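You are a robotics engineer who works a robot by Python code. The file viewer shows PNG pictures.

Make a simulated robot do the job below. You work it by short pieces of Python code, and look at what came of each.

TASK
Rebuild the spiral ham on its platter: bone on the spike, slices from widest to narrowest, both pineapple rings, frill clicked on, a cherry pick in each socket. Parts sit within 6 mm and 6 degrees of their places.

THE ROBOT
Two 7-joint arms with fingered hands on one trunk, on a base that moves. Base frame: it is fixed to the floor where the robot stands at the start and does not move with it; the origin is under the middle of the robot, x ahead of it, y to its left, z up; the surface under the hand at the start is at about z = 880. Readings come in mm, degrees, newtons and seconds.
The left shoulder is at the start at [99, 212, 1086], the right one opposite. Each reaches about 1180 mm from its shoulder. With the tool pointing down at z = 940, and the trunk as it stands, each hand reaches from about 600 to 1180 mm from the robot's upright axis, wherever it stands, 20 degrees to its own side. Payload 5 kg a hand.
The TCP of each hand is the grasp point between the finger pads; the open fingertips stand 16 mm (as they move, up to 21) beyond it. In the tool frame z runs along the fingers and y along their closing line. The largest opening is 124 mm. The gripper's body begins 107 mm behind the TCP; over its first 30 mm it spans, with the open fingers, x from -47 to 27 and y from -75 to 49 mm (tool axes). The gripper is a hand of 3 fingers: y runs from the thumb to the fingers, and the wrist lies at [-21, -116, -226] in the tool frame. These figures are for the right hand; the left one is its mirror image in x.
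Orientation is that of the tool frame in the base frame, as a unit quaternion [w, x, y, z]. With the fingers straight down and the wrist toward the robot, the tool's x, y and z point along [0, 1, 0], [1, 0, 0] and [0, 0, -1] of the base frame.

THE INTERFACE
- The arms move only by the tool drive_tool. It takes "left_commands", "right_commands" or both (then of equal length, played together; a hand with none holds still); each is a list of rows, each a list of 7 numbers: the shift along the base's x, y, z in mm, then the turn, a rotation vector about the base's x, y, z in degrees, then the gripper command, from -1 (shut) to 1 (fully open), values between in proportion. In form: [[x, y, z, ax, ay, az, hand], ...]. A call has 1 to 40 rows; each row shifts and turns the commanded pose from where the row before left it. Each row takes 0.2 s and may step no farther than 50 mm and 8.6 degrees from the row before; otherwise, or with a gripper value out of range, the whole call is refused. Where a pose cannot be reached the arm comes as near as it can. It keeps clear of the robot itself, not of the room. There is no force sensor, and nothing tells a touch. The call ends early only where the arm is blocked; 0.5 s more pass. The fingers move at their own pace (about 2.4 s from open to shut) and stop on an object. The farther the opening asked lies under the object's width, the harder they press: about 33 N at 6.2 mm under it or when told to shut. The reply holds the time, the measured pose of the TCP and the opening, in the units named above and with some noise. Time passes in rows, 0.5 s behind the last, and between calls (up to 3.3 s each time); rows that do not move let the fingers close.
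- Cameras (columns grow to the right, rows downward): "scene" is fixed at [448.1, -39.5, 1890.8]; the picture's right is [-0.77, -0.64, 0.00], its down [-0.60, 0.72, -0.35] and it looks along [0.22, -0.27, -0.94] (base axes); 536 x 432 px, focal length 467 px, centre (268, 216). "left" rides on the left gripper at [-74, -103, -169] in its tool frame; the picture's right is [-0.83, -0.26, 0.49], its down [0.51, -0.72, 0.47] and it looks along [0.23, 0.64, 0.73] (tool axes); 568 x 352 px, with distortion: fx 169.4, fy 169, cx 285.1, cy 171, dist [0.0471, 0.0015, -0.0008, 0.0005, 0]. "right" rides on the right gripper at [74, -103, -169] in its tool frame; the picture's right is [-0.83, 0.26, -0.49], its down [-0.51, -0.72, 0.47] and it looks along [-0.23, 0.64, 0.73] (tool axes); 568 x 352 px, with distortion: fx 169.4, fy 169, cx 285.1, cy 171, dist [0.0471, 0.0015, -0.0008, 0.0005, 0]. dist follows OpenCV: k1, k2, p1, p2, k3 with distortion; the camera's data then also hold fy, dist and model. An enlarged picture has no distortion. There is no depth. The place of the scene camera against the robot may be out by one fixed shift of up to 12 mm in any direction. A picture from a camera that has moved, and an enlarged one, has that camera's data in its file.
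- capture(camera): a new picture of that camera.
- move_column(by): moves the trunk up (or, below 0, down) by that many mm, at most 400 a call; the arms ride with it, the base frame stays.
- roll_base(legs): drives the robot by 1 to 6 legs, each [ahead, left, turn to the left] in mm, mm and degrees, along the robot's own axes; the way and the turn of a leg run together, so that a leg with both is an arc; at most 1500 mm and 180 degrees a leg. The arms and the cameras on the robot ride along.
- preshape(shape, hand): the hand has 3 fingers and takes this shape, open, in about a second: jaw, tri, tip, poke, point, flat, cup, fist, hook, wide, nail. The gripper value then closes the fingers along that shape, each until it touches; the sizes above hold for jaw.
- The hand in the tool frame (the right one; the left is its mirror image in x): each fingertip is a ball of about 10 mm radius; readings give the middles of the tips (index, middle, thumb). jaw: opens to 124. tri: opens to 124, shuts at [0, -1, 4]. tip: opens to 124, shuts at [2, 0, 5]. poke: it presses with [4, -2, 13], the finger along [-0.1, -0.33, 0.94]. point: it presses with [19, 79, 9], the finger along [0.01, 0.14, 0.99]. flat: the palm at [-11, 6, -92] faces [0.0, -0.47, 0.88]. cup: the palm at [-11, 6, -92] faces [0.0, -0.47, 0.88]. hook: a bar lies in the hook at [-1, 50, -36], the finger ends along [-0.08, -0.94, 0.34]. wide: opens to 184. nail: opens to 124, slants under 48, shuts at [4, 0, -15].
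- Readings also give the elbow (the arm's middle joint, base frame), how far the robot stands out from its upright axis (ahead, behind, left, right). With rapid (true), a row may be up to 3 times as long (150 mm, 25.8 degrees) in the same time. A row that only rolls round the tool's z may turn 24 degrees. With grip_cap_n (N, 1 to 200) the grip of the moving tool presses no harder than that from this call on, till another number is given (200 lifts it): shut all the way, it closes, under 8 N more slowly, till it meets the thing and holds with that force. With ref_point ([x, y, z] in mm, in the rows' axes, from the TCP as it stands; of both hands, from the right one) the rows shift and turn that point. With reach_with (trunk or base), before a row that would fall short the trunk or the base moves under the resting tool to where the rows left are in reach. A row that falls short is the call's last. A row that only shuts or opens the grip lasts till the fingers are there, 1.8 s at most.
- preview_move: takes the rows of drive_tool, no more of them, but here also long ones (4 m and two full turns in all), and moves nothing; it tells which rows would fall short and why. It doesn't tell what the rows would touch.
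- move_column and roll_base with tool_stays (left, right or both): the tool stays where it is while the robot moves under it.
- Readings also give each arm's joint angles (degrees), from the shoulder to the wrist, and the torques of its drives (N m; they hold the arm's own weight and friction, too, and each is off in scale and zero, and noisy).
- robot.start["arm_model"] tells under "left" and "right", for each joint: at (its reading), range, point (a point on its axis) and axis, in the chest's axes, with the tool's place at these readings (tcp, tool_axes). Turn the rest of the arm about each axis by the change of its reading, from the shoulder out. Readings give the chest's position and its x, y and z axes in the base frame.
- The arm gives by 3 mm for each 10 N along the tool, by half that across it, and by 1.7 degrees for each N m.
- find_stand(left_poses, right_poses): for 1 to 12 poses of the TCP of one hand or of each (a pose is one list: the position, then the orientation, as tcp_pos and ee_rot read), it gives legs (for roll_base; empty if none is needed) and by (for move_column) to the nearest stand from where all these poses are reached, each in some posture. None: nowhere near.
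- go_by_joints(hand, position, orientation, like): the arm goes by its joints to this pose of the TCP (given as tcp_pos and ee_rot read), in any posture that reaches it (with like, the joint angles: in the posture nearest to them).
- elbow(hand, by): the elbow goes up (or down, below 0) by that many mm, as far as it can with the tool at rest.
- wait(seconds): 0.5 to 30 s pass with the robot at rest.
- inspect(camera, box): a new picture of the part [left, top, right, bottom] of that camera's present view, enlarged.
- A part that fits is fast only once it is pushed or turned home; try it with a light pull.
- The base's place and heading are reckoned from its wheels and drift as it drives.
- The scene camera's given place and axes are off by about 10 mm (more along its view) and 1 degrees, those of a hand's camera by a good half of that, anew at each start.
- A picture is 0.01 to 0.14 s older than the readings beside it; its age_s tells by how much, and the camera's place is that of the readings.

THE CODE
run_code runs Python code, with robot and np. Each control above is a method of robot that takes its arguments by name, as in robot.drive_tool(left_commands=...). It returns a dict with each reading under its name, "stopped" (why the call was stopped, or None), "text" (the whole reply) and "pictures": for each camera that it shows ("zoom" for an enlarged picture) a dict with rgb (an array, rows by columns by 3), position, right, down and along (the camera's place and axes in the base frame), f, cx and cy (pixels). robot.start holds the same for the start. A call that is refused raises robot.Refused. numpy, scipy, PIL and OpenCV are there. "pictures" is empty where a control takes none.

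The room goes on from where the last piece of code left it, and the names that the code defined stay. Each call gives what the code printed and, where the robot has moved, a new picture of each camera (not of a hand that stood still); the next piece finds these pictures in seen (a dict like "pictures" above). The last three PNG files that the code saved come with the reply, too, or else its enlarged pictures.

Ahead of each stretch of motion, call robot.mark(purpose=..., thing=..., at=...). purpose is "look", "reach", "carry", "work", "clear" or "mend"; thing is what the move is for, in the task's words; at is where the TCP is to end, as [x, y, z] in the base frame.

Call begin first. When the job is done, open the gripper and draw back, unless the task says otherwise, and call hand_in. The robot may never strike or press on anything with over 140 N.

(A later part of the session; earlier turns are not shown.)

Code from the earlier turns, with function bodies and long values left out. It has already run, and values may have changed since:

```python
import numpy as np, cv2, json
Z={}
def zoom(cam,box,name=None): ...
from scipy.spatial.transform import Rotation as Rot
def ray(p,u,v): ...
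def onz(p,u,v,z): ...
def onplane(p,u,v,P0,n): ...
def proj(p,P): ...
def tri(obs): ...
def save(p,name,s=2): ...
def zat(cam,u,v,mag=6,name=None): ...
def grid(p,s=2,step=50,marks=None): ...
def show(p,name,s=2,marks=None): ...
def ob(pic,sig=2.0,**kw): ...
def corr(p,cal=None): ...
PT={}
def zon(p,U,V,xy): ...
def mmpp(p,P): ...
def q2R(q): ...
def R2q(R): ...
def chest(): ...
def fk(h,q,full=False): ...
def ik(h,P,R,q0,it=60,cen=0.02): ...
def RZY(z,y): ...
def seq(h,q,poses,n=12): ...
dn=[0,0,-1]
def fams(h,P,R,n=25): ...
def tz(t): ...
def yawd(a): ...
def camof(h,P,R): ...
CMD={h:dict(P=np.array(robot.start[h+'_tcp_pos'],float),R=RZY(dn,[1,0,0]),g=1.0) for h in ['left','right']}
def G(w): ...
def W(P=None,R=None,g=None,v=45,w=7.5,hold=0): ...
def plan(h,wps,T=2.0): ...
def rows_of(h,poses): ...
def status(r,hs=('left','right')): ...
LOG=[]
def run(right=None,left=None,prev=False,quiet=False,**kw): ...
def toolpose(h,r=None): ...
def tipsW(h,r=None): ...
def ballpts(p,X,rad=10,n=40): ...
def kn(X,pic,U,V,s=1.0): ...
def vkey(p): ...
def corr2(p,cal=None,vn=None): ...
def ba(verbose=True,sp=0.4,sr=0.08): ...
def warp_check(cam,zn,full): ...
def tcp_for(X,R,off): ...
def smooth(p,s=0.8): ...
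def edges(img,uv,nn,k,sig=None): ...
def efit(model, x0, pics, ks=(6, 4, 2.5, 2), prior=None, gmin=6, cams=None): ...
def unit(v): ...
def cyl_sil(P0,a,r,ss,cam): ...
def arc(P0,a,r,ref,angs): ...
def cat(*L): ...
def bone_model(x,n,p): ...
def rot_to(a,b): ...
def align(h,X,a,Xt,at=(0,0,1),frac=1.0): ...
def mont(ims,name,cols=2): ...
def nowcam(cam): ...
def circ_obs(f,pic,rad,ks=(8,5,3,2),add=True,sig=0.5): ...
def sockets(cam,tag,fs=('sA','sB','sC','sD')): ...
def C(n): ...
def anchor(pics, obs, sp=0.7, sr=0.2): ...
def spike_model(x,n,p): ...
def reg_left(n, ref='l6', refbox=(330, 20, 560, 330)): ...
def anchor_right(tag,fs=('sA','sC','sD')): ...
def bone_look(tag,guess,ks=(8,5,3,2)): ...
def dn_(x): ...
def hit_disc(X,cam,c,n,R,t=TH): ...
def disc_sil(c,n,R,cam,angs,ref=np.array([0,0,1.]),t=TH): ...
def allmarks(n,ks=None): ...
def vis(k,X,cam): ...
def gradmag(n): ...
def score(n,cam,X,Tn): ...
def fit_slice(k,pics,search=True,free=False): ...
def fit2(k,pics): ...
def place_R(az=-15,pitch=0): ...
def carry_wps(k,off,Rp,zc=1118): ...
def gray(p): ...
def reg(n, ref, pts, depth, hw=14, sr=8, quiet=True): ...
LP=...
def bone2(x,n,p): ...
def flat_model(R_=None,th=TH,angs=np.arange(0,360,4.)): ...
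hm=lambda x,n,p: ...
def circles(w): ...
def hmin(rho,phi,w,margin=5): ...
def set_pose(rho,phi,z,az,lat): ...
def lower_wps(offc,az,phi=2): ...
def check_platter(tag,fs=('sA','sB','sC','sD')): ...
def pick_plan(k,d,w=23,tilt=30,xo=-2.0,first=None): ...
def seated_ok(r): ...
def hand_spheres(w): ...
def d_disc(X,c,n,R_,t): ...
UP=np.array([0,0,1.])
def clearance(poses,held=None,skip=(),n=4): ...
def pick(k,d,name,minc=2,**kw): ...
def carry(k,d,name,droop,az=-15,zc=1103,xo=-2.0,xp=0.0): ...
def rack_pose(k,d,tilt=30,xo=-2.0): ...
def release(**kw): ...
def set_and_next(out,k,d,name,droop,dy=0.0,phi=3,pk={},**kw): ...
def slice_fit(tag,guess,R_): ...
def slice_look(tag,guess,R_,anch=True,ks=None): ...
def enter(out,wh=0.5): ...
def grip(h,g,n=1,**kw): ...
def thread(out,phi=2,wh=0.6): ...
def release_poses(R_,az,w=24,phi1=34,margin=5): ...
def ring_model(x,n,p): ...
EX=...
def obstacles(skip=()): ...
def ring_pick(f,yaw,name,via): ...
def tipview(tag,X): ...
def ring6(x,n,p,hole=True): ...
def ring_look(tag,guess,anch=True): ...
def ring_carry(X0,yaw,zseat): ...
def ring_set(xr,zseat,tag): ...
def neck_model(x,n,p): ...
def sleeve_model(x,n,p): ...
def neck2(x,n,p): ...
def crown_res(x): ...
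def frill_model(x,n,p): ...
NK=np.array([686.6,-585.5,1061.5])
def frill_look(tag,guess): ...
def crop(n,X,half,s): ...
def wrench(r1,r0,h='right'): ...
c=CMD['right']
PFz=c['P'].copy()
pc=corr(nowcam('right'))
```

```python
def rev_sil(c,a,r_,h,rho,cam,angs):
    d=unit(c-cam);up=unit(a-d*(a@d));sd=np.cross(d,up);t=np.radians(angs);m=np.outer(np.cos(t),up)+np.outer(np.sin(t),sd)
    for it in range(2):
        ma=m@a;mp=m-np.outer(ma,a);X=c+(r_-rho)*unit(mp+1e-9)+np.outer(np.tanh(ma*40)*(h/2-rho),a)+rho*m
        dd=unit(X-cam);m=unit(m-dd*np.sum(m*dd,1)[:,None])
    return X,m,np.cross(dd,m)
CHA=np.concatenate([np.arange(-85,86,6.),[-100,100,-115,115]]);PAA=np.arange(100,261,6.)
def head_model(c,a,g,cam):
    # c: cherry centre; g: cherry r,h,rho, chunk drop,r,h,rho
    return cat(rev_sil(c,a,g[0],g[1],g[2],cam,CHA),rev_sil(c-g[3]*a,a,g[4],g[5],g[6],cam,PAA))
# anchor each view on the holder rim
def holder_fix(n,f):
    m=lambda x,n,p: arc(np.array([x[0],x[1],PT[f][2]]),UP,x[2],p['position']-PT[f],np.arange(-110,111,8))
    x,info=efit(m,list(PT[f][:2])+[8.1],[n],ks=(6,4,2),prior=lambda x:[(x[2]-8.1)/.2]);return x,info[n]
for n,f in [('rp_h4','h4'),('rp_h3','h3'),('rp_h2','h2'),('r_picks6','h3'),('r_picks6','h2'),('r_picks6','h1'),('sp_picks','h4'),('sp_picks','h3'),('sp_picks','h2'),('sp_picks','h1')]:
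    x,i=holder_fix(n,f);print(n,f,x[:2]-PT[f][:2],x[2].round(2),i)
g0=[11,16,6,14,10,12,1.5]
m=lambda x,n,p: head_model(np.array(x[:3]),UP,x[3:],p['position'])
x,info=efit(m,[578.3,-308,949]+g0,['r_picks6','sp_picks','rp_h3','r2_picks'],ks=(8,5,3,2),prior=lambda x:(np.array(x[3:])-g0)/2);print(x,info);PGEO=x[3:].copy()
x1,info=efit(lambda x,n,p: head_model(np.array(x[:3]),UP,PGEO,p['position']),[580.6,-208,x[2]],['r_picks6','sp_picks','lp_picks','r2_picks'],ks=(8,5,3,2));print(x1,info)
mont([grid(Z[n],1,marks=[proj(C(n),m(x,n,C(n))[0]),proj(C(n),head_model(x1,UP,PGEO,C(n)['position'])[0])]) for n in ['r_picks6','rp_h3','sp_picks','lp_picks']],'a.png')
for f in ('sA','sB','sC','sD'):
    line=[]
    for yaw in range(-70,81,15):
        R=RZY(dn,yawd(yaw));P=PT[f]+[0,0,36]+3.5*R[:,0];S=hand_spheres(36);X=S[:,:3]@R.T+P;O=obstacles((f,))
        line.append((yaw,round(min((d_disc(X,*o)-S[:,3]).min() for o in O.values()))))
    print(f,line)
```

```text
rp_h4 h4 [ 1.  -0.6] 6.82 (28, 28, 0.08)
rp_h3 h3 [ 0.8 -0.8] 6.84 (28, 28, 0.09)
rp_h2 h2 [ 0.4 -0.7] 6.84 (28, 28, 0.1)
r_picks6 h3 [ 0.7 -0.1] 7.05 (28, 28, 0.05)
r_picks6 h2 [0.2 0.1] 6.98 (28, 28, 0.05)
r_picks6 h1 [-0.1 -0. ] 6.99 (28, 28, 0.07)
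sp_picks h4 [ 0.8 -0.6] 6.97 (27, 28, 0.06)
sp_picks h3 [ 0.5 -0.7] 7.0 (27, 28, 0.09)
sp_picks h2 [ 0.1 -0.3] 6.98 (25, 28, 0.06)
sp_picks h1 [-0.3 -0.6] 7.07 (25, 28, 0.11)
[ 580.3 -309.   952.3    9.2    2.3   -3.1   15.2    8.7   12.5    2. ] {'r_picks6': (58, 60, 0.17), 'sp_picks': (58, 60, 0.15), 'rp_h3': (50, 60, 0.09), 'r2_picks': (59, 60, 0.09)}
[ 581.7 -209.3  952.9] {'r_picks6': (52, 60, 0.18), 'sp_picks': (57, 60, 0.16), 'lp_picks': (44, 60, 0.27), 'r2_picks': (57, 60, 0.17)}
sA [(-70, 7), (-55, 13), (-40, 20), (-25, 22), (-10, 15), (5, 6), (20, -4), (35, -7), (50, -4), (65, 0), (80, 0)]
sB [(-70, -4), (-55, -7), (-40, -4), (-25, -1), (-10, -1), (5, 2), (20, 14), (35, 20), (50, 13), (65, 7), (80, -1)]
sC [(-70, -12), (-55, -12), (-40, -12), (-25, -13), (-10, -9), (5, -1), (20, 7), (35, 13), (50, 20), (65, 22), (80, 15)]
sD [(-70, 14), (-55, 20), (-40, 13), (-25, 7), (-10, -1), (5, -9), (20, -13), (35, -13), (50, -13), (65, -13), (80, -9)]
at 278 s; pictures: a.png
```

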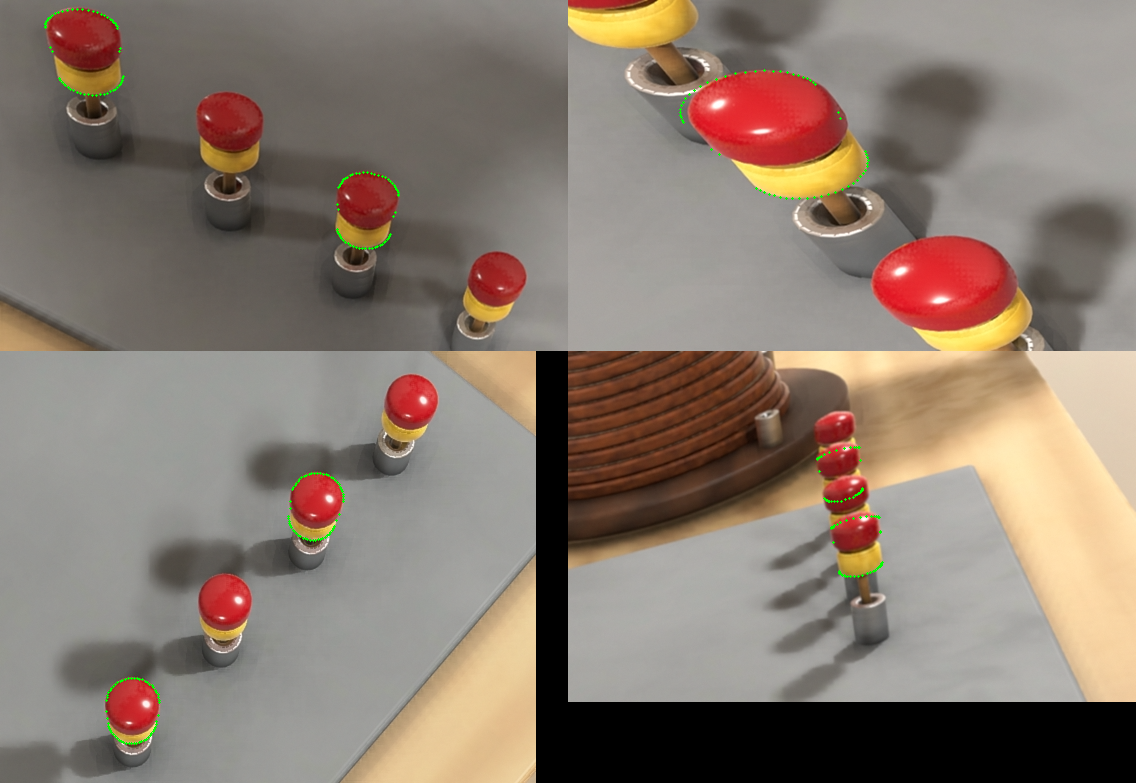

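```python
g0=[9.4,13,4.5,13,8.7,12,1.5]
x,info=efit(m,[580,-309,950]+g0,['r_picks6','sp_picks','rp_h3','r2_picks','lp_picks'],ks=(5,3,2),prior=lambda x:(np.array(x[3:])-g0)/[.3,.3,.1,.5,.3,.3,.05]);print(x,info);PGEO=x[3:].copy();ZCH=x[2]
HD={}
for f,ns_ in [('h4',['r_picks6','sp_picks','rp_h4','r2_picks']),('h3',['r_picks6','sp_picks','rp_h3','r2_picks']),('h2',['r_picks6','sp_picks','rp_h2','r2_picks']),('h1',['r_picks6','sp_picks','r2_picks'])]:
    x1,info=efit(lambda x,n,p: head_model(np.array(x[:3]),UP,PGEO,p['position']),list(PT[f][:2]+[1.5,-1])+[ZCH],ns_,ks=(6,4,2));HD[f]=x1;print(f,x1,x1[:2]-PT[f][:2],[v[0] for v in info.values()])
ZG=ZCH-PGEO[3]+1.0;print('grip z',ZG)
def pick_pose(f,yaw):
    R=RZY(dn,yawd(yaw));X=np.array([*(0.75*HD[f][:2]+0.25*PT[f][:2]),ZG]);return X+[0,0,4.5]+3.2*R[:,0],R,X
c=CMD['right']
robot.mark(purpose='clear',thing='frill',at=(c['P']+[0,0,70]).tolist())
r=run(right=[(c['P']+[0,0,7],c['R'],-1.),(c['P']+[0,0,11],c['R'],G(30)),(c['P']+[0,0,12],c['R'],G(45)),(c['P']+[0,0,12.5],c['R'],G(64))],quiet=True)
c=CMD['right'];P,R,X=pick_pose('h4',15)
pr=plan('right',[W(c['P']+[0,0,56],v=22),W(c['P']+[-45,90,50],g=G(45),v=40),W(P+[0,-8,75],R,G(38),v=42),W(P+[0,0,30],v=22),W(P+[0,0,8],v=12),W(P+[0,0,1.5],v=6)],T=1.6);clearance(pr,skip=('board',),n=5)
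r=robot.preview_move(right_commands=rows_of('right',pr));print(r['text'])
if 'short' not in r['text']:
    robot.mark(purpose='reach',thing='cherry pick',at=P.tolist())
    r=run(right=pr);tipview('p1',X)
```

```text
[ 580.5 -309.1  952.     9.4   13.1    4.5   14.1    8.9   12.1    1.5] {'r_picks6': (53, 60, 0.18), 'sp_picks': (55, 60, 0.16), 'rp_h3': (58, 60, 0.21), 'r2_picks': (59, 60, 0.09), 'lp_picks': (23, 60, 0.61)}
h4 [ 578.1 -360.3  951.9] [ 0.8 -2.3] [52, 60, 60, 59]
h3 [ 580.5 -309.1  952. ] [ 2.2 -1.1] [54, 56, 57, 59]
h2 [ 581.3 -259.   951.9] [ 1.9 -0.7] [54, 52, 38, 60]
h1 [ 581.8 -209.3  952.3] [ 1.2 -1.2] [53, 59, 56]
grip z 938.9426581501909
clearance [('h4', (8.0, 13)), ('frillon', (9.9, 0)), ('h3', (18.6, 16)), ('ring2', (22.1, 0)), ('neck', (22.4, 0))]
every row is in reach
right fingertips at the last pose, as now bent (base frame): [[614.0, -338.0, 938.0], [622.0, -362.0, 938.0], [535.0, -368.0, 940.0]]
17 rows
right P [ 575.6 -357.8  943.6] err [-1.43 -1.17 -1.34] rot err [-0.12 -0.34 -0.21] w 37.4
   q [128.  90. -81. 134.  78. -66.  33.] elbow [135.8, -690.3, 1099.7] tips [[7.8, 28.5, 5.7], [-15.6, 29.5, 4.2], [0.2, -29.9, 4.4]]
t 283.8 stopped None chest [80.7, -0.7, 1102.5]
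tips rel [[ 23.3  16.7  -0.9]
 [ 30.3  -5.6   0.7]
 [-31.2  -5.5   0.1]]
at 284 s; pictures: scene, right, a.png
```

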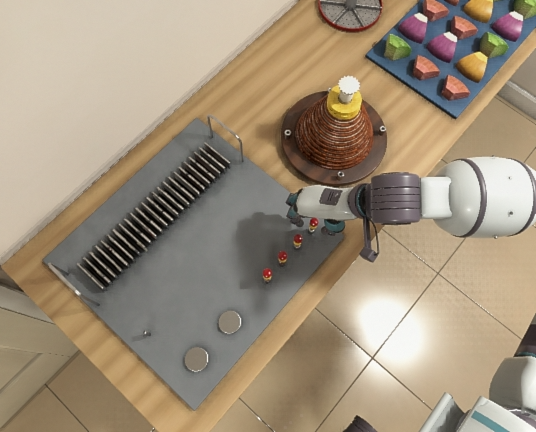

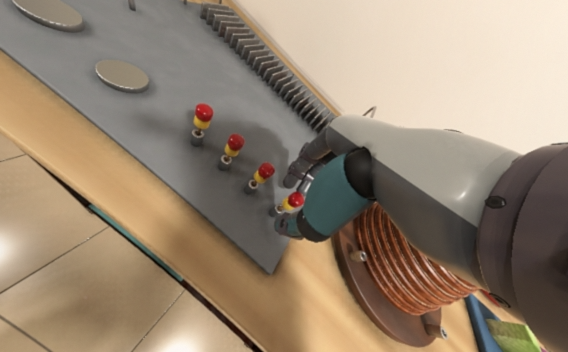

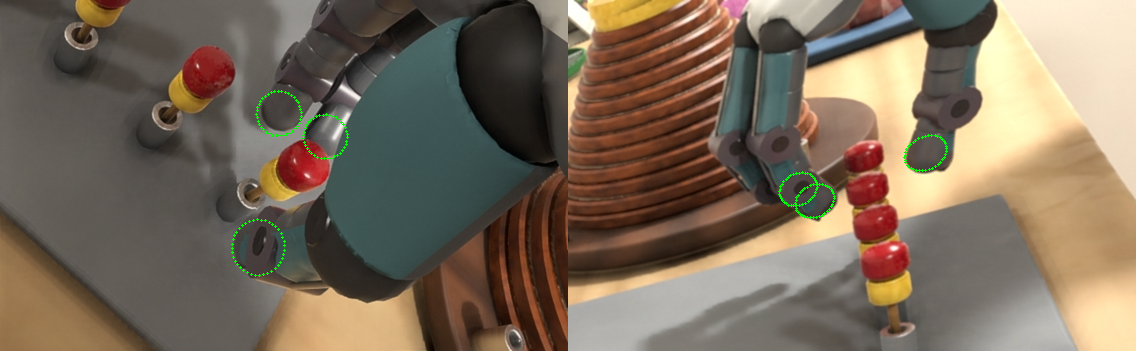

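```python
c=CMD['right'];P1=c['P']+2.5*c['R'][:,1]+0.7*c['R'][:,0]
r=run(right=[(P1,c['R'],G(28)),(P1,c['R'],-1.)],grip_cap_n=6)
tipview('p2',X)
zat('right',*proj(corr(nowcam('right')),X-[0,0,8])[0],6,'rp2z');show(Z['rp2z'],'b.png')
```

```text
2 rows
right P [ 578.8 -355.8  943.2] err [-0.46 -0.5  -1.74] rot err [-0.12 -0.34 -0.3 ] w 7.9
   q [128.  89. -81. 134.  78. -66.  33.] elbow [137.6, -691.5, 1096.8] tips [[8.7, 11.6, 5.7], [-15.2, 9.3, 5.0], [0.1, -19.1, 3.5]]
t 285.7 stopped None chest [80.6, -0.7, 1102.5]
tips rel [[ 10.   15.3  -1.4]
 [ 13.8  -8.4  -0.6]
 [-17.5  -0.8   0.7]]
at 286 s; pictures: scene, right, a.png, b.png
```

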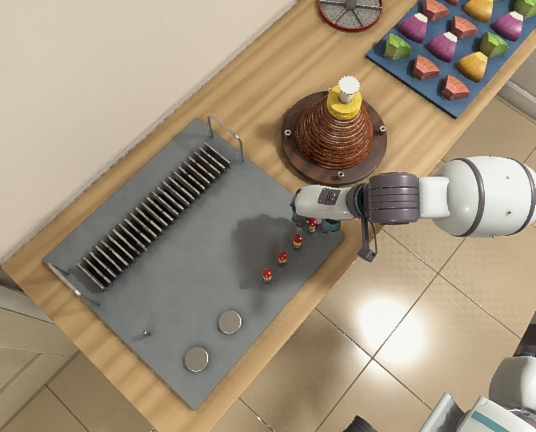

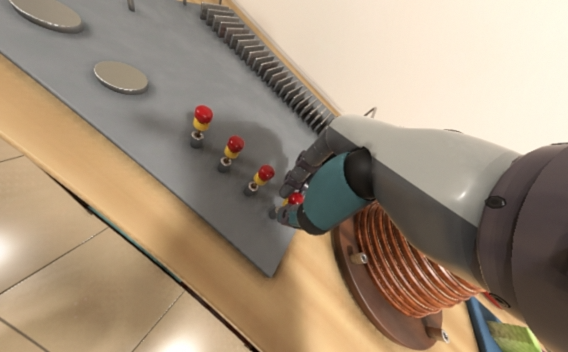

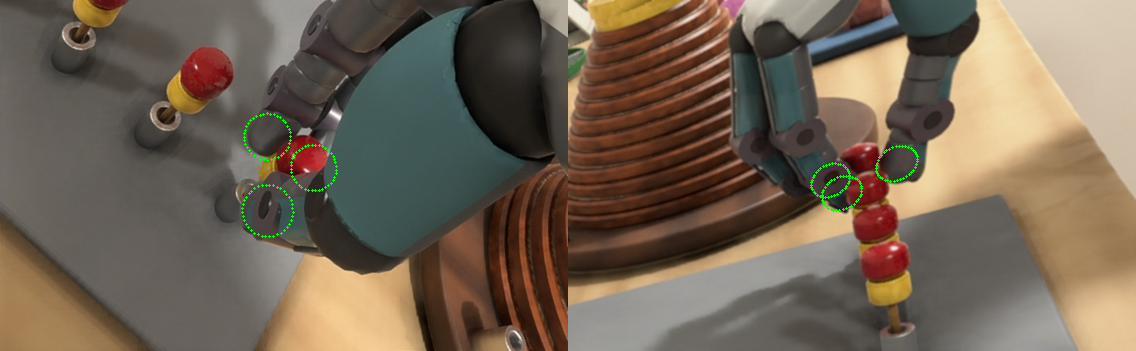

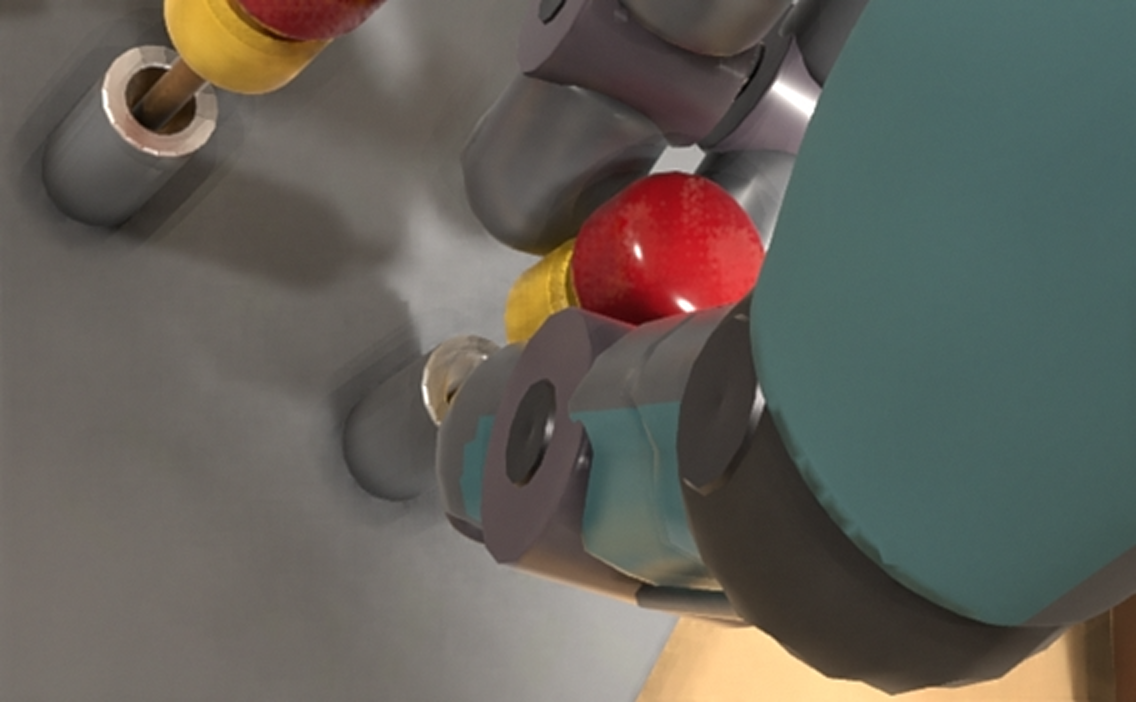

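```python
P,R=toolpose('right')
print(P,R)
X=np.array([577.5,-358,930.])
for cam,mag in (('scene',6),('left',6),('right',3)):
    p=nowcam(cam)
    uv=proj(corr(p),X) if False else proj(p,X)
    print(cam,uv)
    zat(cam,float(np.ravel(uv)[0]),float(np.ravel(uv)[1]),mag,'g0'+cam[0])
show(Z['g0s'],'a.png');show(Z['g0l'],'b.png');show(Z['g0r'],'c.png')
```

```text
[ 578.8 -355.8  943.2] [[-0.3  1.   0. ]
 [ 1.   0.3 -0. ]
 [-0.   0.  -1. ]]
scene [[316.3 229.4]]
left [[415.6 103.6]]
right [[284.5 211.2]]
at 286 s; pictures: a.png, b.png, c.png
```

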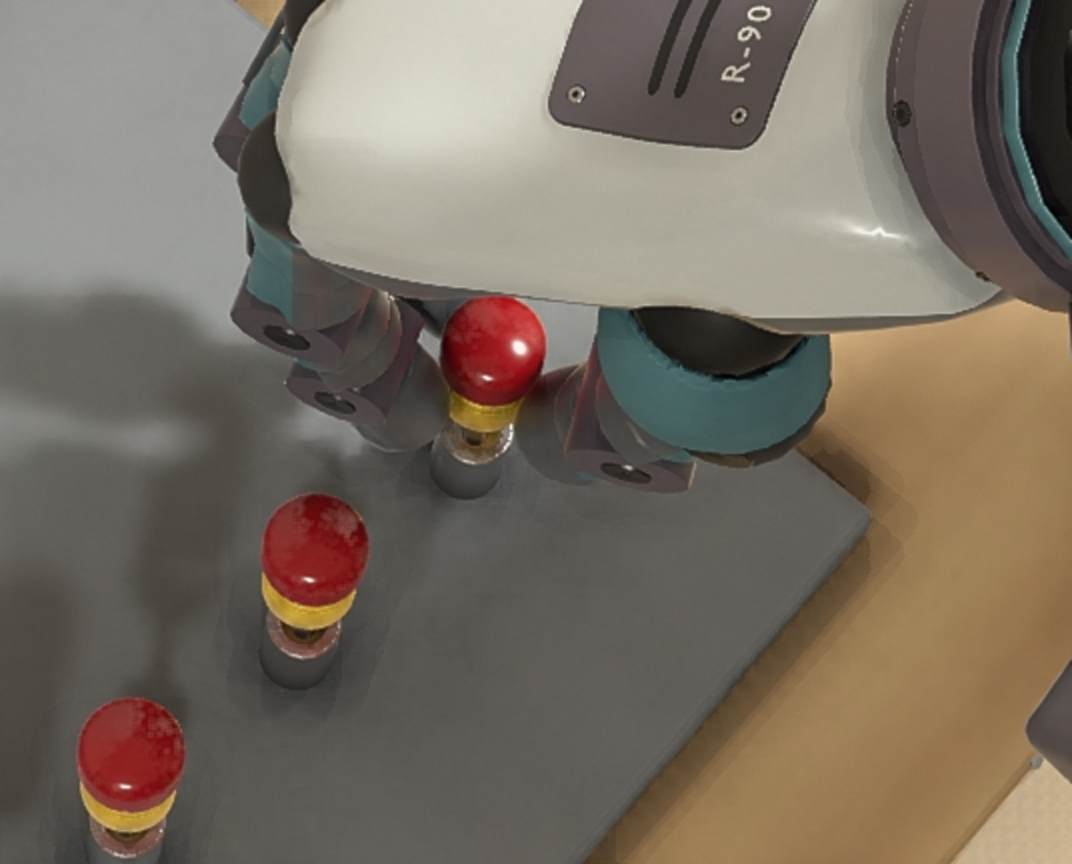

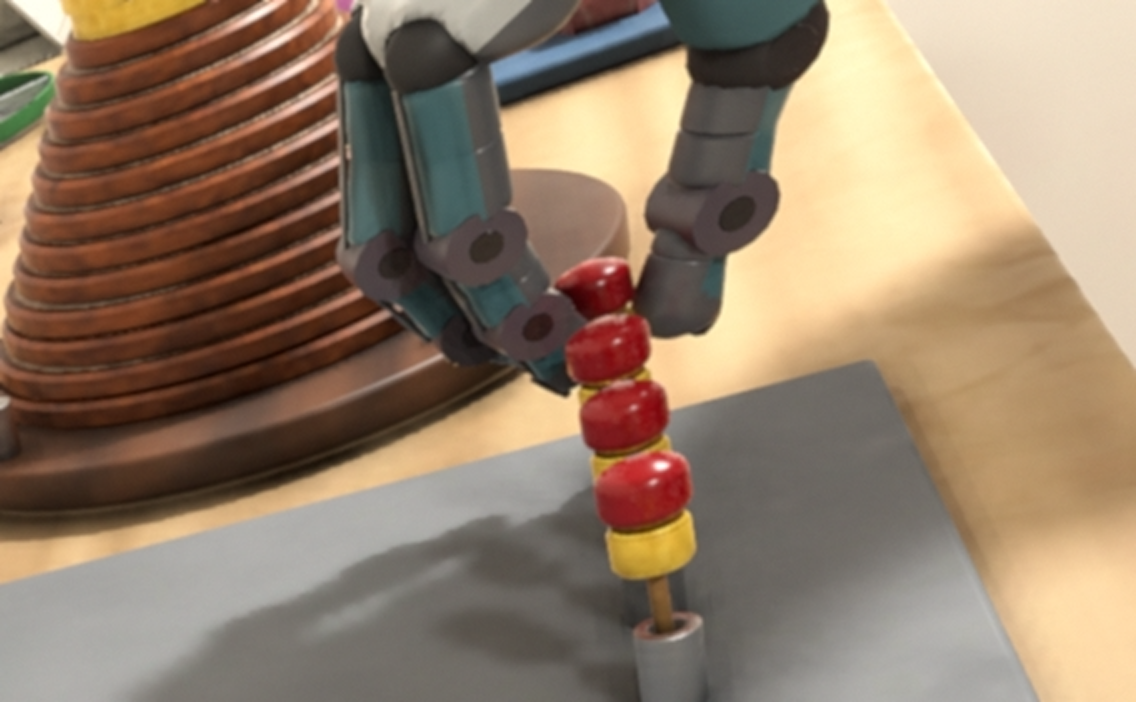

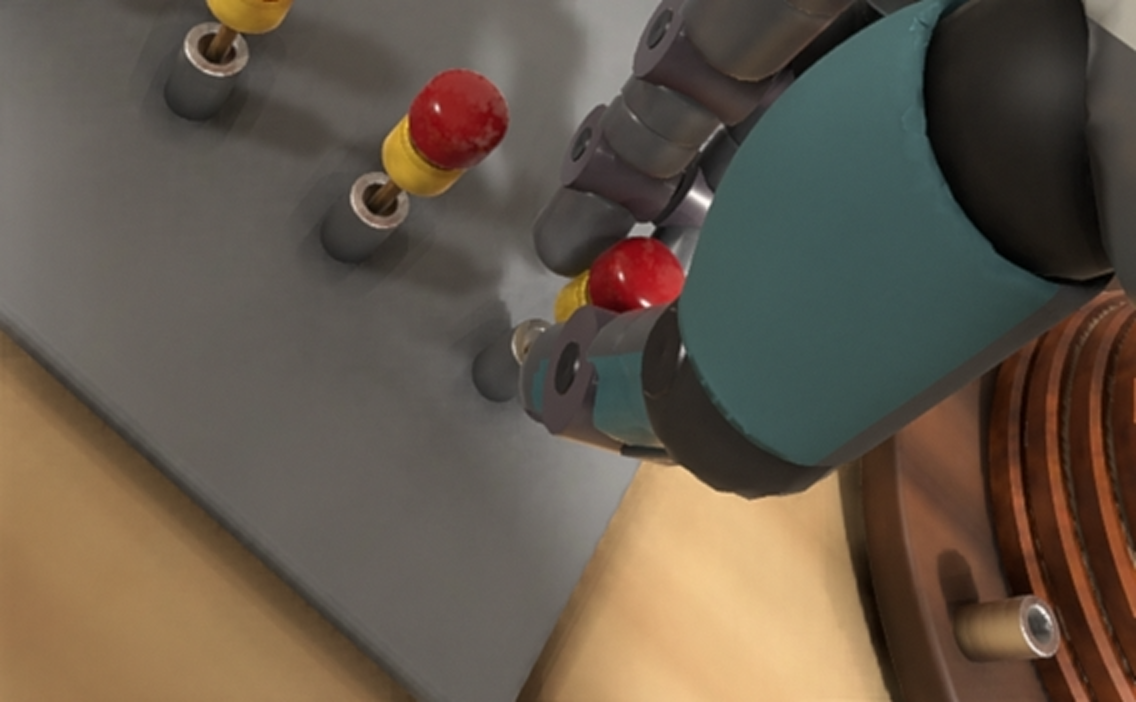

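```python
c=CMD['right'];P0=c['P'].copy();R0=c['R'].copy()
robot.mark(purpose='carry',thing='cherry pick',at=[769,-669,955])
pr=[(P0+[0,0,dz],R0,-1.) for dz in (6,14,24,38,56,72,80)]
r=run(right=pr,grip_cap_n=6)
P,R=toolpose('right');X=P+R@[-3.5,-2,20]
for cam,mag in (('scene',6),('left',6),('right',4)):
    uv=proj(corr(nowcam(cam)),X)[0]
    zat(cam,*uv,mag,'g1'+cam[0])
show(Z['g1s'],'a.png');show(Z['g1l'],'b.png');show(Z['g1r'],'c.png')
print(r['right_fingertips'],r['right_gripper_width'])
```

```text
7 rows
right P [ 578.2 -356.1 1023. ] err [-1.06 -0.8  -1.94] rot err [-0.12 -0.34 -0.3 ] w 7.6
   q [133.  86. -73. 131.  87. -76.  32.] elbow [162.1, -687.9, 1105.5] tips [[8.7, 11.6, 5.7], [-16.6, 8.4, 5.5], [0.1, -17.5, 3.2]]
t 287.5 stopped None chest [81.5, 0.7, 1098.8]
[[8.7, 11.6, 5.7], [-16.6, 8.4, 5.5], [0.1, -17.5, 3.2]] 7.6
at 288 s; pictures: scene, right, a.png, b.png, c.png
```

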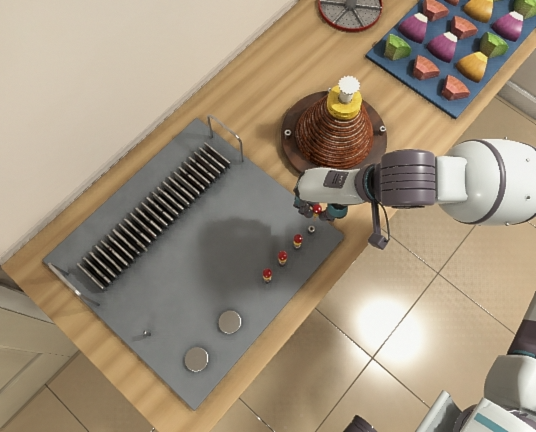

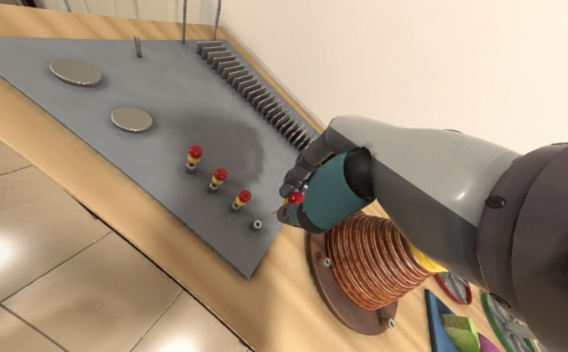

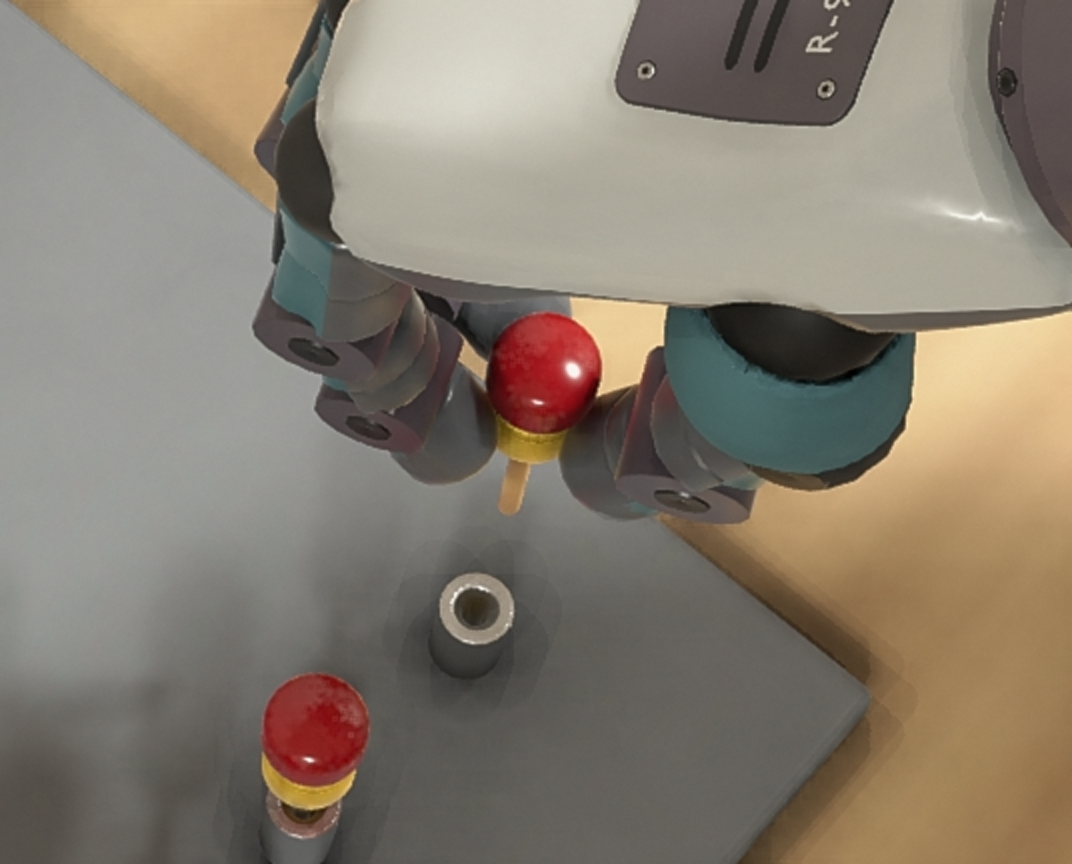

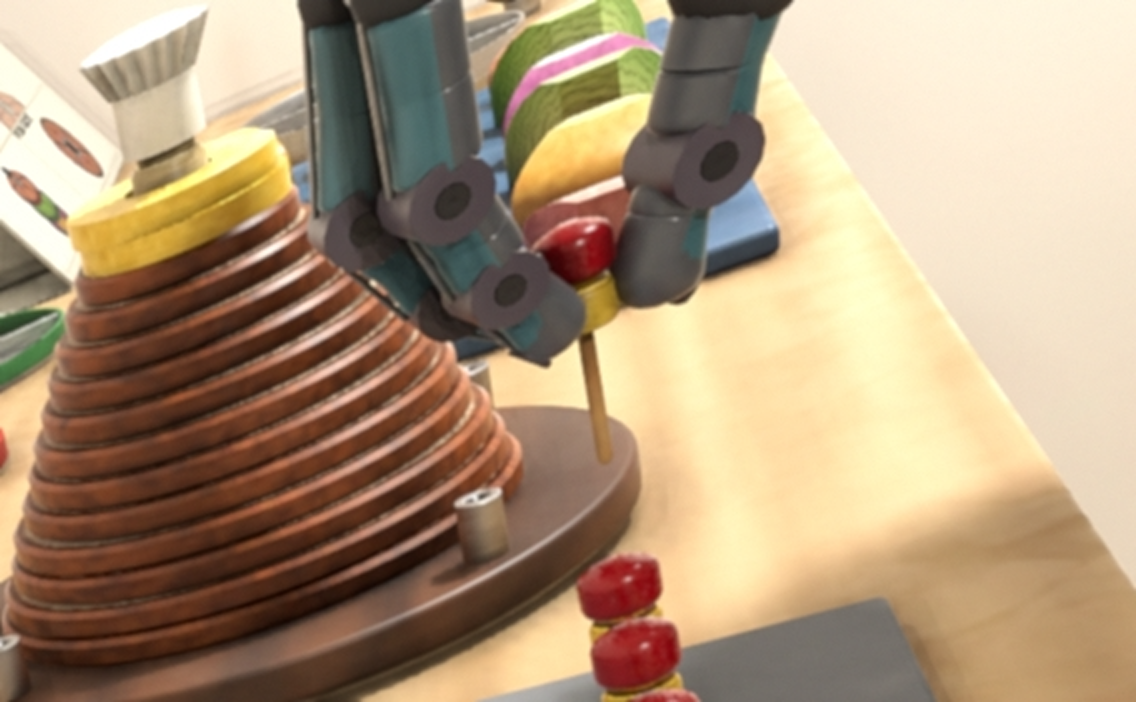

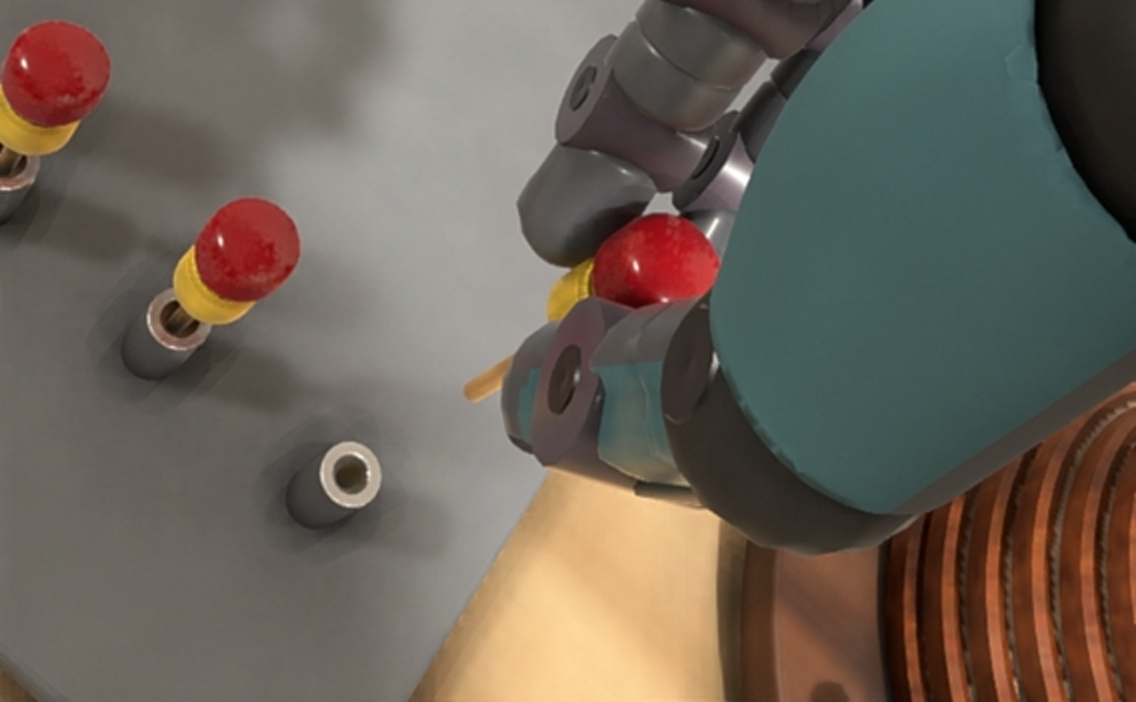

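```python
anchor_right('g1',('sC','sD','h4'))
reg('g1l','l6',LP,1150,quiet=False)
print(tri([(C('g1s'),508.5/2,507/2),(C('g1l'),604/2,455/2),(C('g1r'),473/2,394/2)]))
print(tri([(C('g1s'),508.5/2,507/2),(C('g1l'),604/2,455/2)]))
print(tri([(C('g1r'),473/2,394/2),(C('g1l'),604/2,455/2)]))
print(tri([(C('g1s'),544/2,372/2),(C('g1l'),575/2,250/2),(C('g1r'),655/2,262/2)]))
P,R=toolpose('right');print(P,R)
```

```text
sC rg1_sC offset [-1.5  0.9] r 6.26 (29, 36, 0.23) score 59
sD rg1_sD offset [-0.5  0.1] r 7.07 (36, 36, 0.09) score 102
h4 rg1_h4 offset [0.6 0.5] r 7.02 (36, 36, 0.02) score 94
anchor right [-0.06 -0.59 -0.16 -0.04  0.05  0.16] res [ 0.94 -0.81 -0.14  0.06 -0.07  0.31]
reg failed g1l 1
(array([ 576.6, -357. ,  971.9]), [1.1, 1.8, 0.7])
(array([ 576.3, -357.4,  971.4]), [1.4, 1.4])
(array([ 576. , -356.7,  972. ]), [1.2, 1.2])
(array([ 578.4, -356.8, 1032.3]), [2.2, 3.1, 2.1])
[ 578.2 -356.1 1023. ] [[-0.3  1.   0. ]
 [ 1.   0.3 -0. ]
 [-0.   0.  -1. ]]
at 288 s; pictures: 581_zoom.png, 582_zoom.png, 583_zoom.png
```

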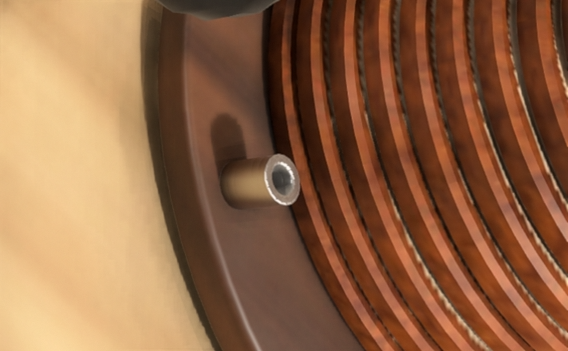

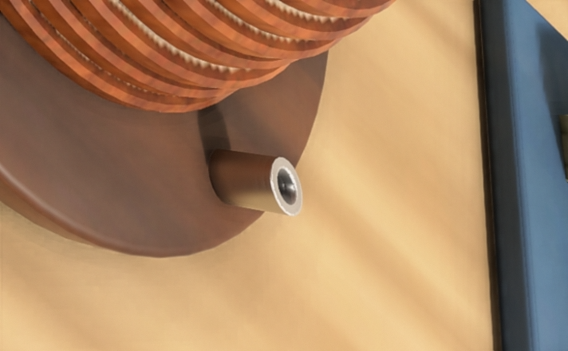

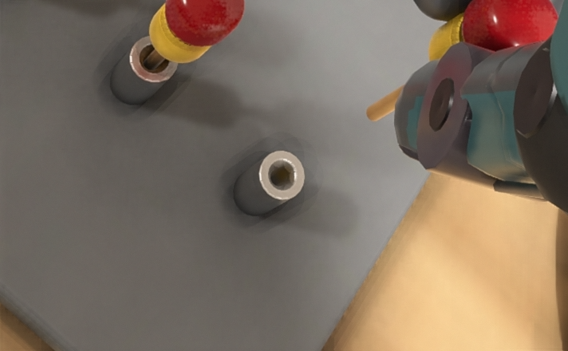

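```python
def left_reg(tag):
    ref=C('l6');X=onz(ref,284,176,930) if False else None
    o,d=ray(ref,284,176);X=o+d*1150/np.dot(d,ref['along'])
    zat('left',*proj(corr(nowcam('left')),X)[0],6,'lr'+tag);reg('lr'+tag,'l6',LP,1150,quiet=False)
left_reg('g1')
print(tri([(C('g1s'),508.5/2,507/2),(C('g1l'),604/2,455/2),(C('g1r'),473/2,394/2)]))
print(tri([(C('g1s'),508.5/2,507/2),(C('g1l'),604/2,455/2)]))
print(tri([(C('g1r'),473/2,394/2),(C('g1l'),604/2,455/2)]))
print(tri([(C('g1r'),473/2,394/2),(C('g1s'),508.5/2,507/2)]))
show(Z['lrg1'],'a.png',marks=[proj(C('lrg1'),arc(PT[f],UP,7.05,np.array([1.,0,0]),np.arange(0,360,30))[0]) for f in ('sA','sC','sD')])
show(Z['l6'],'b.png')
```

```text
reg lrg1 7 9 [5.1 1.2]
(array([ 577.6, -357.2,  972.5]), [0.1, 0.4, 0.5])
(array([ 577.8, -357.1,  972.8]), [0.2, 0.2])
(array([ 577.5, -357.1,  972.5]), [0.5, 0.5])
(array([ 577.7, -357.4,  971.5]), [0.2, 0.2])
at 288 s; pictures: a.png, b.png
```

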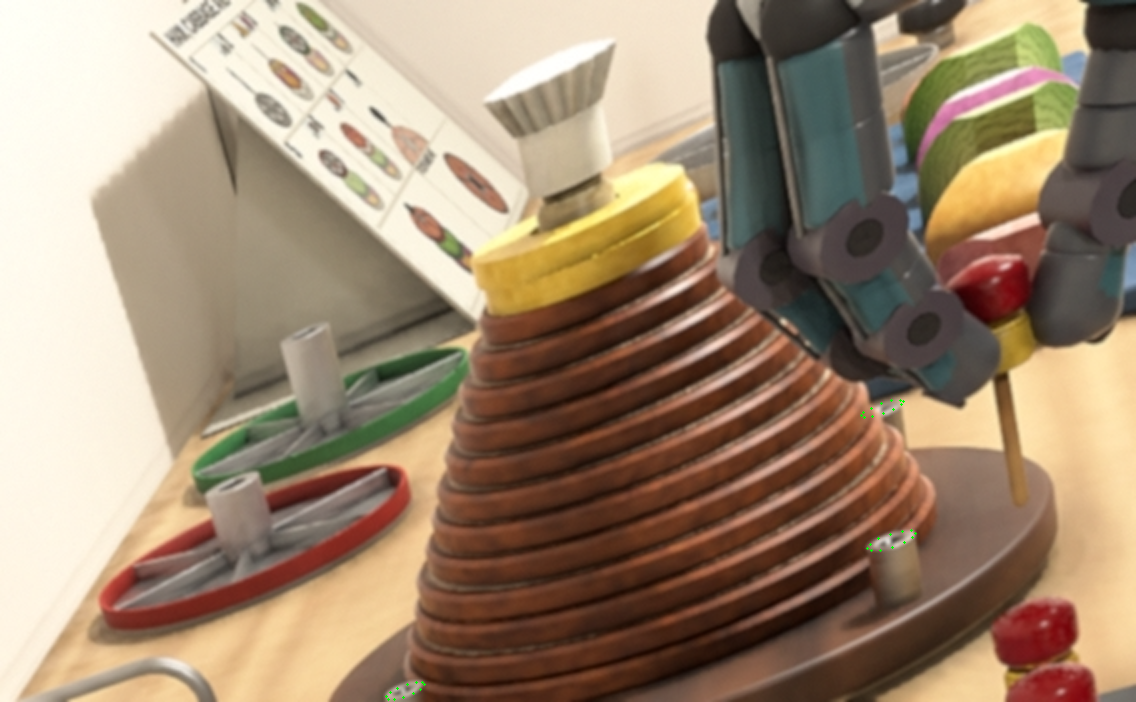

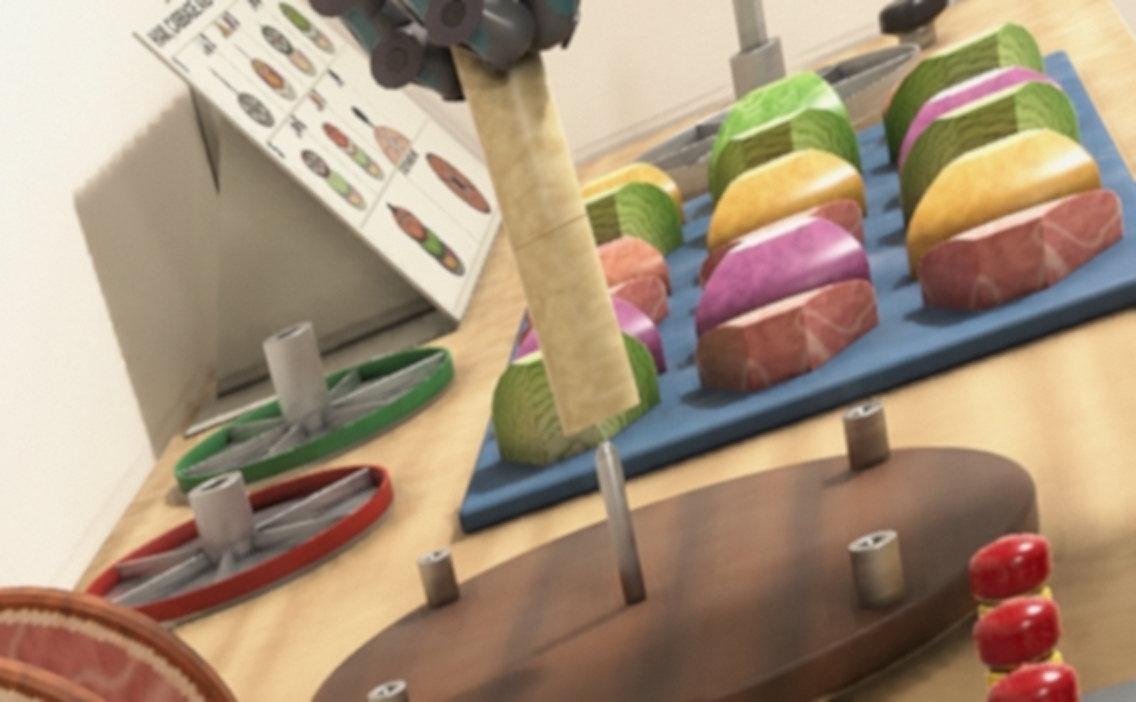

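```python
def axv(x): return unit(np.array([x[0]/100,x[1]/100,1.]))
def pick_model(T,a,Lc,rs,p,smax=32):
    cam=p['position'];c=T+Lc*a
    return cat(head_model(c,a,PGEO,cam),cyl_sil(T,a,rs,np.linspace(3,smax,14),cam),rev_sil(T+6*a,a,rs,12,min(rs,TIPRHO[0]),cam,np.arange(110,251,14.)))
TIPRHO=[1.5]
def pickfit(pics,T0,a0=(0,0),Lc=None,rs=None,ks=(4,2.5,2,1.5),out='a.png'):
    m=lambda x,n,p: pick_model(x[:3],axv(x[3:5]),x[5],x[6],p)
    x,info=efit(m,[*T0,*a0,Lc or 60.5,rs or 2.3],pics,ks=ks,prior=lambda x:[(x[5]-(Lc or 60.5))/(0.1 if Lc else 3),(x[6]-(rs or 2.3))/(0.02 if rs else .5)])
    T=x[:3];a=axv(x[3:5]);P,R=toolpose('right')
    with np.printoptions(precision=2):
        print('tip',T,'tilt deg',np.degrees(a[:2]),'Lc,rs',x[5:],info);print(' in tool: tip',R.T@(T-P),'cherry',R.T@(T+x[5]*a-P))
    ims=[]
    for n in pics:
        p=C(n);uv=proj(p,m(x,n,p)[0]);c=uv.mean(0);h=int(max(np.ptp(uv,axis=0))/2+25)
        im=cv2.copyMakeBorder(Z[n]['rgb'],200,200,200,200,cv2.BORDER_CONSTANT);u0,v0=int(c[0])-h,int(c[1])-h
        im=cv2.resize(im[v0+200:v0+200+2*h,u0+200:u0+200+2*h],(520,520),interpolation=cv2.INTER_CUBIC).copy()
        for u,v in uv: cv2.circle(im,(int((u-u0)*260/h),int((v-v0)*260/h)),1,(0,255,0),-1)
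        ims.append(im)
    from PIL import Image
    Image.fromarray(np.concatenate(ims,1)).save(out)
    return T,a,x
T,a,x=pickfit(['g1s','g1l','g1r'],[577.6,-357.2,971.3],(2,0))
```

```text
tip [ 577.68 -356.74  970.62] tilt deg [ 1.77 -1.8 ] Lc,rs [61.2  1.8] {'g1s': (75, 99, 0.32), 'g1l': (60, 99, 0.2), 'g1r': (69, 99, 0.18)}
 in tool: tip [-0.3  -0.94 52.38] cherry [-2.86  0.72 -8.74]
at 288 s; pictures: a.png
```

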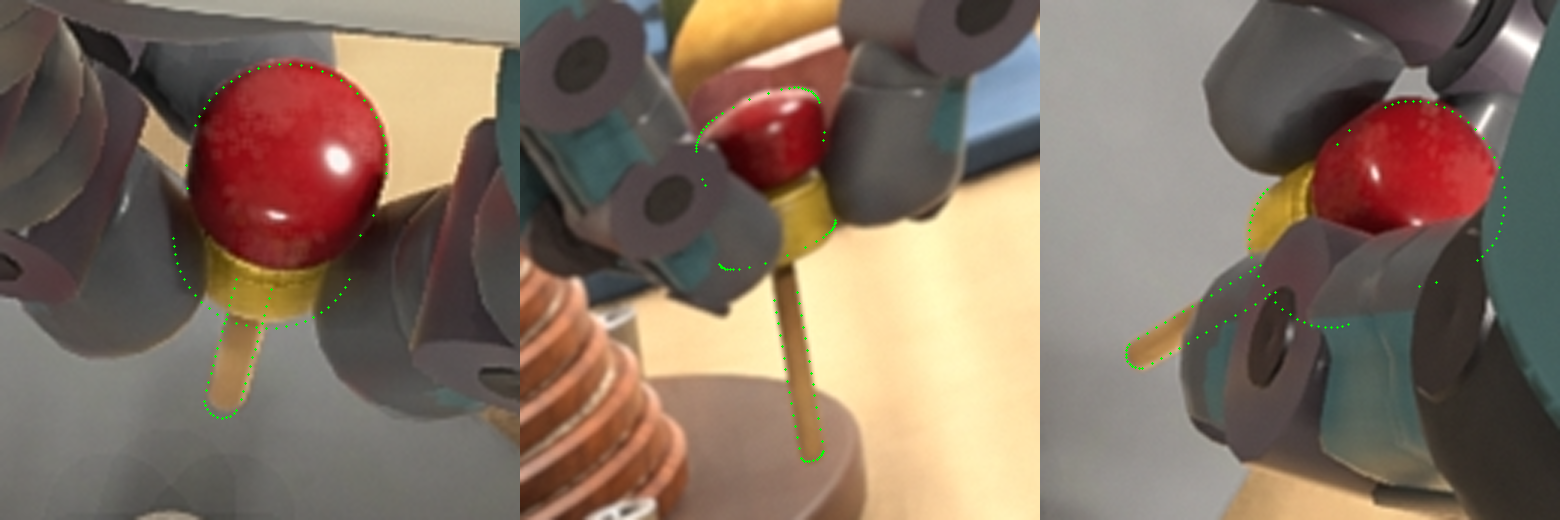

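```python
P,R=toolpose('right')
INH=dict(T=R.T@(T-P),a=R.T@a)
def place_pose(Xt,yaw,off=np.array([1.,1.,2.])):
    R=RZY(dn,yawd(yaw));R=rot_to(R@INH['a'],UP)@R
    return np.array(Xt)-R@INH['T']+off,R
def pclear(poses,skip=()):
    O=obstacles(skip);best={}
    for i,(P,R,g) in enumerate(poses):
        X=(INH['T']+np.outer(np.arange(0,62,6),INH['a']))@R.T+P;rad=np.where(np.arange(0,62,6)>38,10,2)
        for k,o in O.items():
            d=(d_disc(X,*o)-rad).min()
            if d<best.get(k,(1e9,))[0]: best[k]=(round(float(d),1),i)
    print('pick clearance',sorted(best.items(),key=lambda z:z[1][0])[:4])
def dense(pr,n=4):
    c=CMD['right'];L=[(c['P'],c['R'],c['g'])]+list(pr);o=[]
    for A,B in zip(L[:-1],L[1:]):
        for t in np.arange(1,n+1)/n:
            o.append((A[0]*(1-t)+B[0]*t,Rot.from_rotvec(t*Rot.from_matrix(B[1]@A[1].T).as_rotvec()).as_matrix()@A[1],A[2]*(1-t)+B[2]*t))
    return o
Pt,Rt=place_pose(PT['sB']+[0,0,9],32,np.array([0,0.5,2]))
print(Pt)
Rm=RZY(dn,yawd(22))
pr=plan('right',[W([700,-450,1075],Rm,v=38),W([790,-560,1075],RZY(dn,yawd(28)),v=38),W([Pt[0]+6,Pt[1],1050],Rt,v=32),W(Pt+[0,0,25],Rt,v=22),W(Pt,Rt,v=10)],2.0)
clearance(dense(pr),skip=('h4',));pclear(dense(pr),skip=('h4',))
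r=run(right=pr,prev=True)
for p in pr: print(np.round(p[0]))
```

```text
[ 764.  -666.4  987.3]
clearance [('st5', (26.4, 71)), ('frillon', (27.8, 33)), ('st4', (28.8, 71)), ('st6', (28.8, 71))]
pick clearance [('sB', (9.0, 71)), ('st1', (24.2, 71)), ('st2', (25.8, 70)), ('st0', (27.6, 71))]
18 rows; every row is in reach
right fingertips at the last pose, as now bent (base frame): [[770.0, -653.0, 980.0], [780.0, -676.0, 981.0], [750.0, -676.0, 982.0]]
[ 587. -361. 1028.]
[ 607. -377. 1037.]
[ 635. -399. 1048.]
[ 663. -421. 1060.]
[ 690. -444. 1070.]
[ 716. -470. 1075.]
[ 739. -498. 1075.]
[ 763. -527. 1075.]
[ 781. -556. 1074.]
[ 785. -586. 1069.]
[ 780. -616. 1062.]
[ 774. -645. 1054.]
[ 769. -663. 1041.]
[ 766. -666. 1023.]
[ 764. -666. 1008.]
[ 764. -666.  997.]
[ 764. -666.  990.]
[ 764. -666.  987.]
at 288 s; pictures: scene
```

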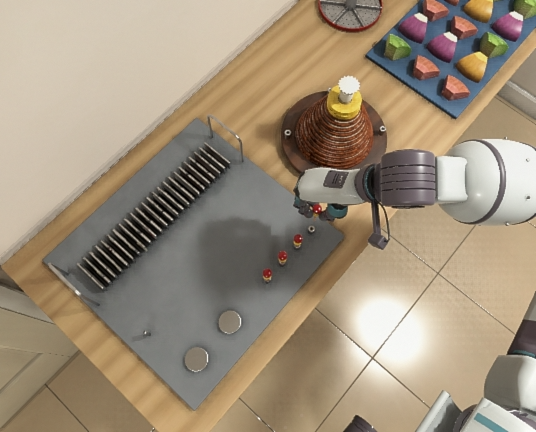

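```python
sc=corr(nowcam('scene'))
print('tray corners',onz(sc,366,55,895),onz(sc,454,116,895),'green',onz(sc,397,48,930),'wheel',onz(sc,350,31,890))
Ps,Rs=place_pose(PT['sB']+[0,0,-22],32,np.zeros(3))
clearance([(Ps,Rs,-1.)],skip=('h4',));clearance([(Ps,Rs,G(34))],skip=('h4',))
robot.mark(purpose='carry',thing='cherry pick',at=[float(v) for v in np.round(Ps)])
r=run(right=pr,grip_cap_n=6)
def sock_view(tag,f,left=True):
    P,R=toolpose('right');X=0.5*(P+R@INH['T'])+0.5*PT[f]
    ims=[]
    for cam,mag in (('right',6),('scene',6))+((('left',6),) if left else ()):
        uv=proj(corr(nowcam(cam)),X)[0];zat(cam,*uv,mag,tag+cam[0])
    return X
X=sock_view('g2','sB',False)
show(Z['g2r'],'a.png');show(Z['g2s'],'b.png')
```

```text
tray corners [ 771.7 -835.3  895. ] [ 494.5 -829.9  895. ] green [ 713.3 -877.4  930. ] wheel [ 852.9 -874.8  890. ]
clearance [('st3', (15.1, 0)), ('st2', (15.2, 0)), ('sB', (17.2, 0)), ('st4', (19.4, 0))]
clearance [('st2', (18.6, 0)), ('st3', (18.7, 0)), ('st4', (21.9, 0)), ('st1', (23.2, 0))]
18 rows
right P [ 762.7 -666.1  985.3] err [-1.31  0.34 -2.  ] rot err [-0.34 -0.23 -0.47] w 5.7
   q [124.  77. -71.  73. 105. -72. -38.] elbow [241.8, -669.2, 1092.7] tips [[7.9, 11.0, 5.7], [-16.4, 9.2, 5.3], [-0.1, -17.0, 4.3]]
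t 291.4 stopped None chest [82.7, -0.5, 1099.9]
at 291 s; pictures: scene, right, a.png, b.png
```

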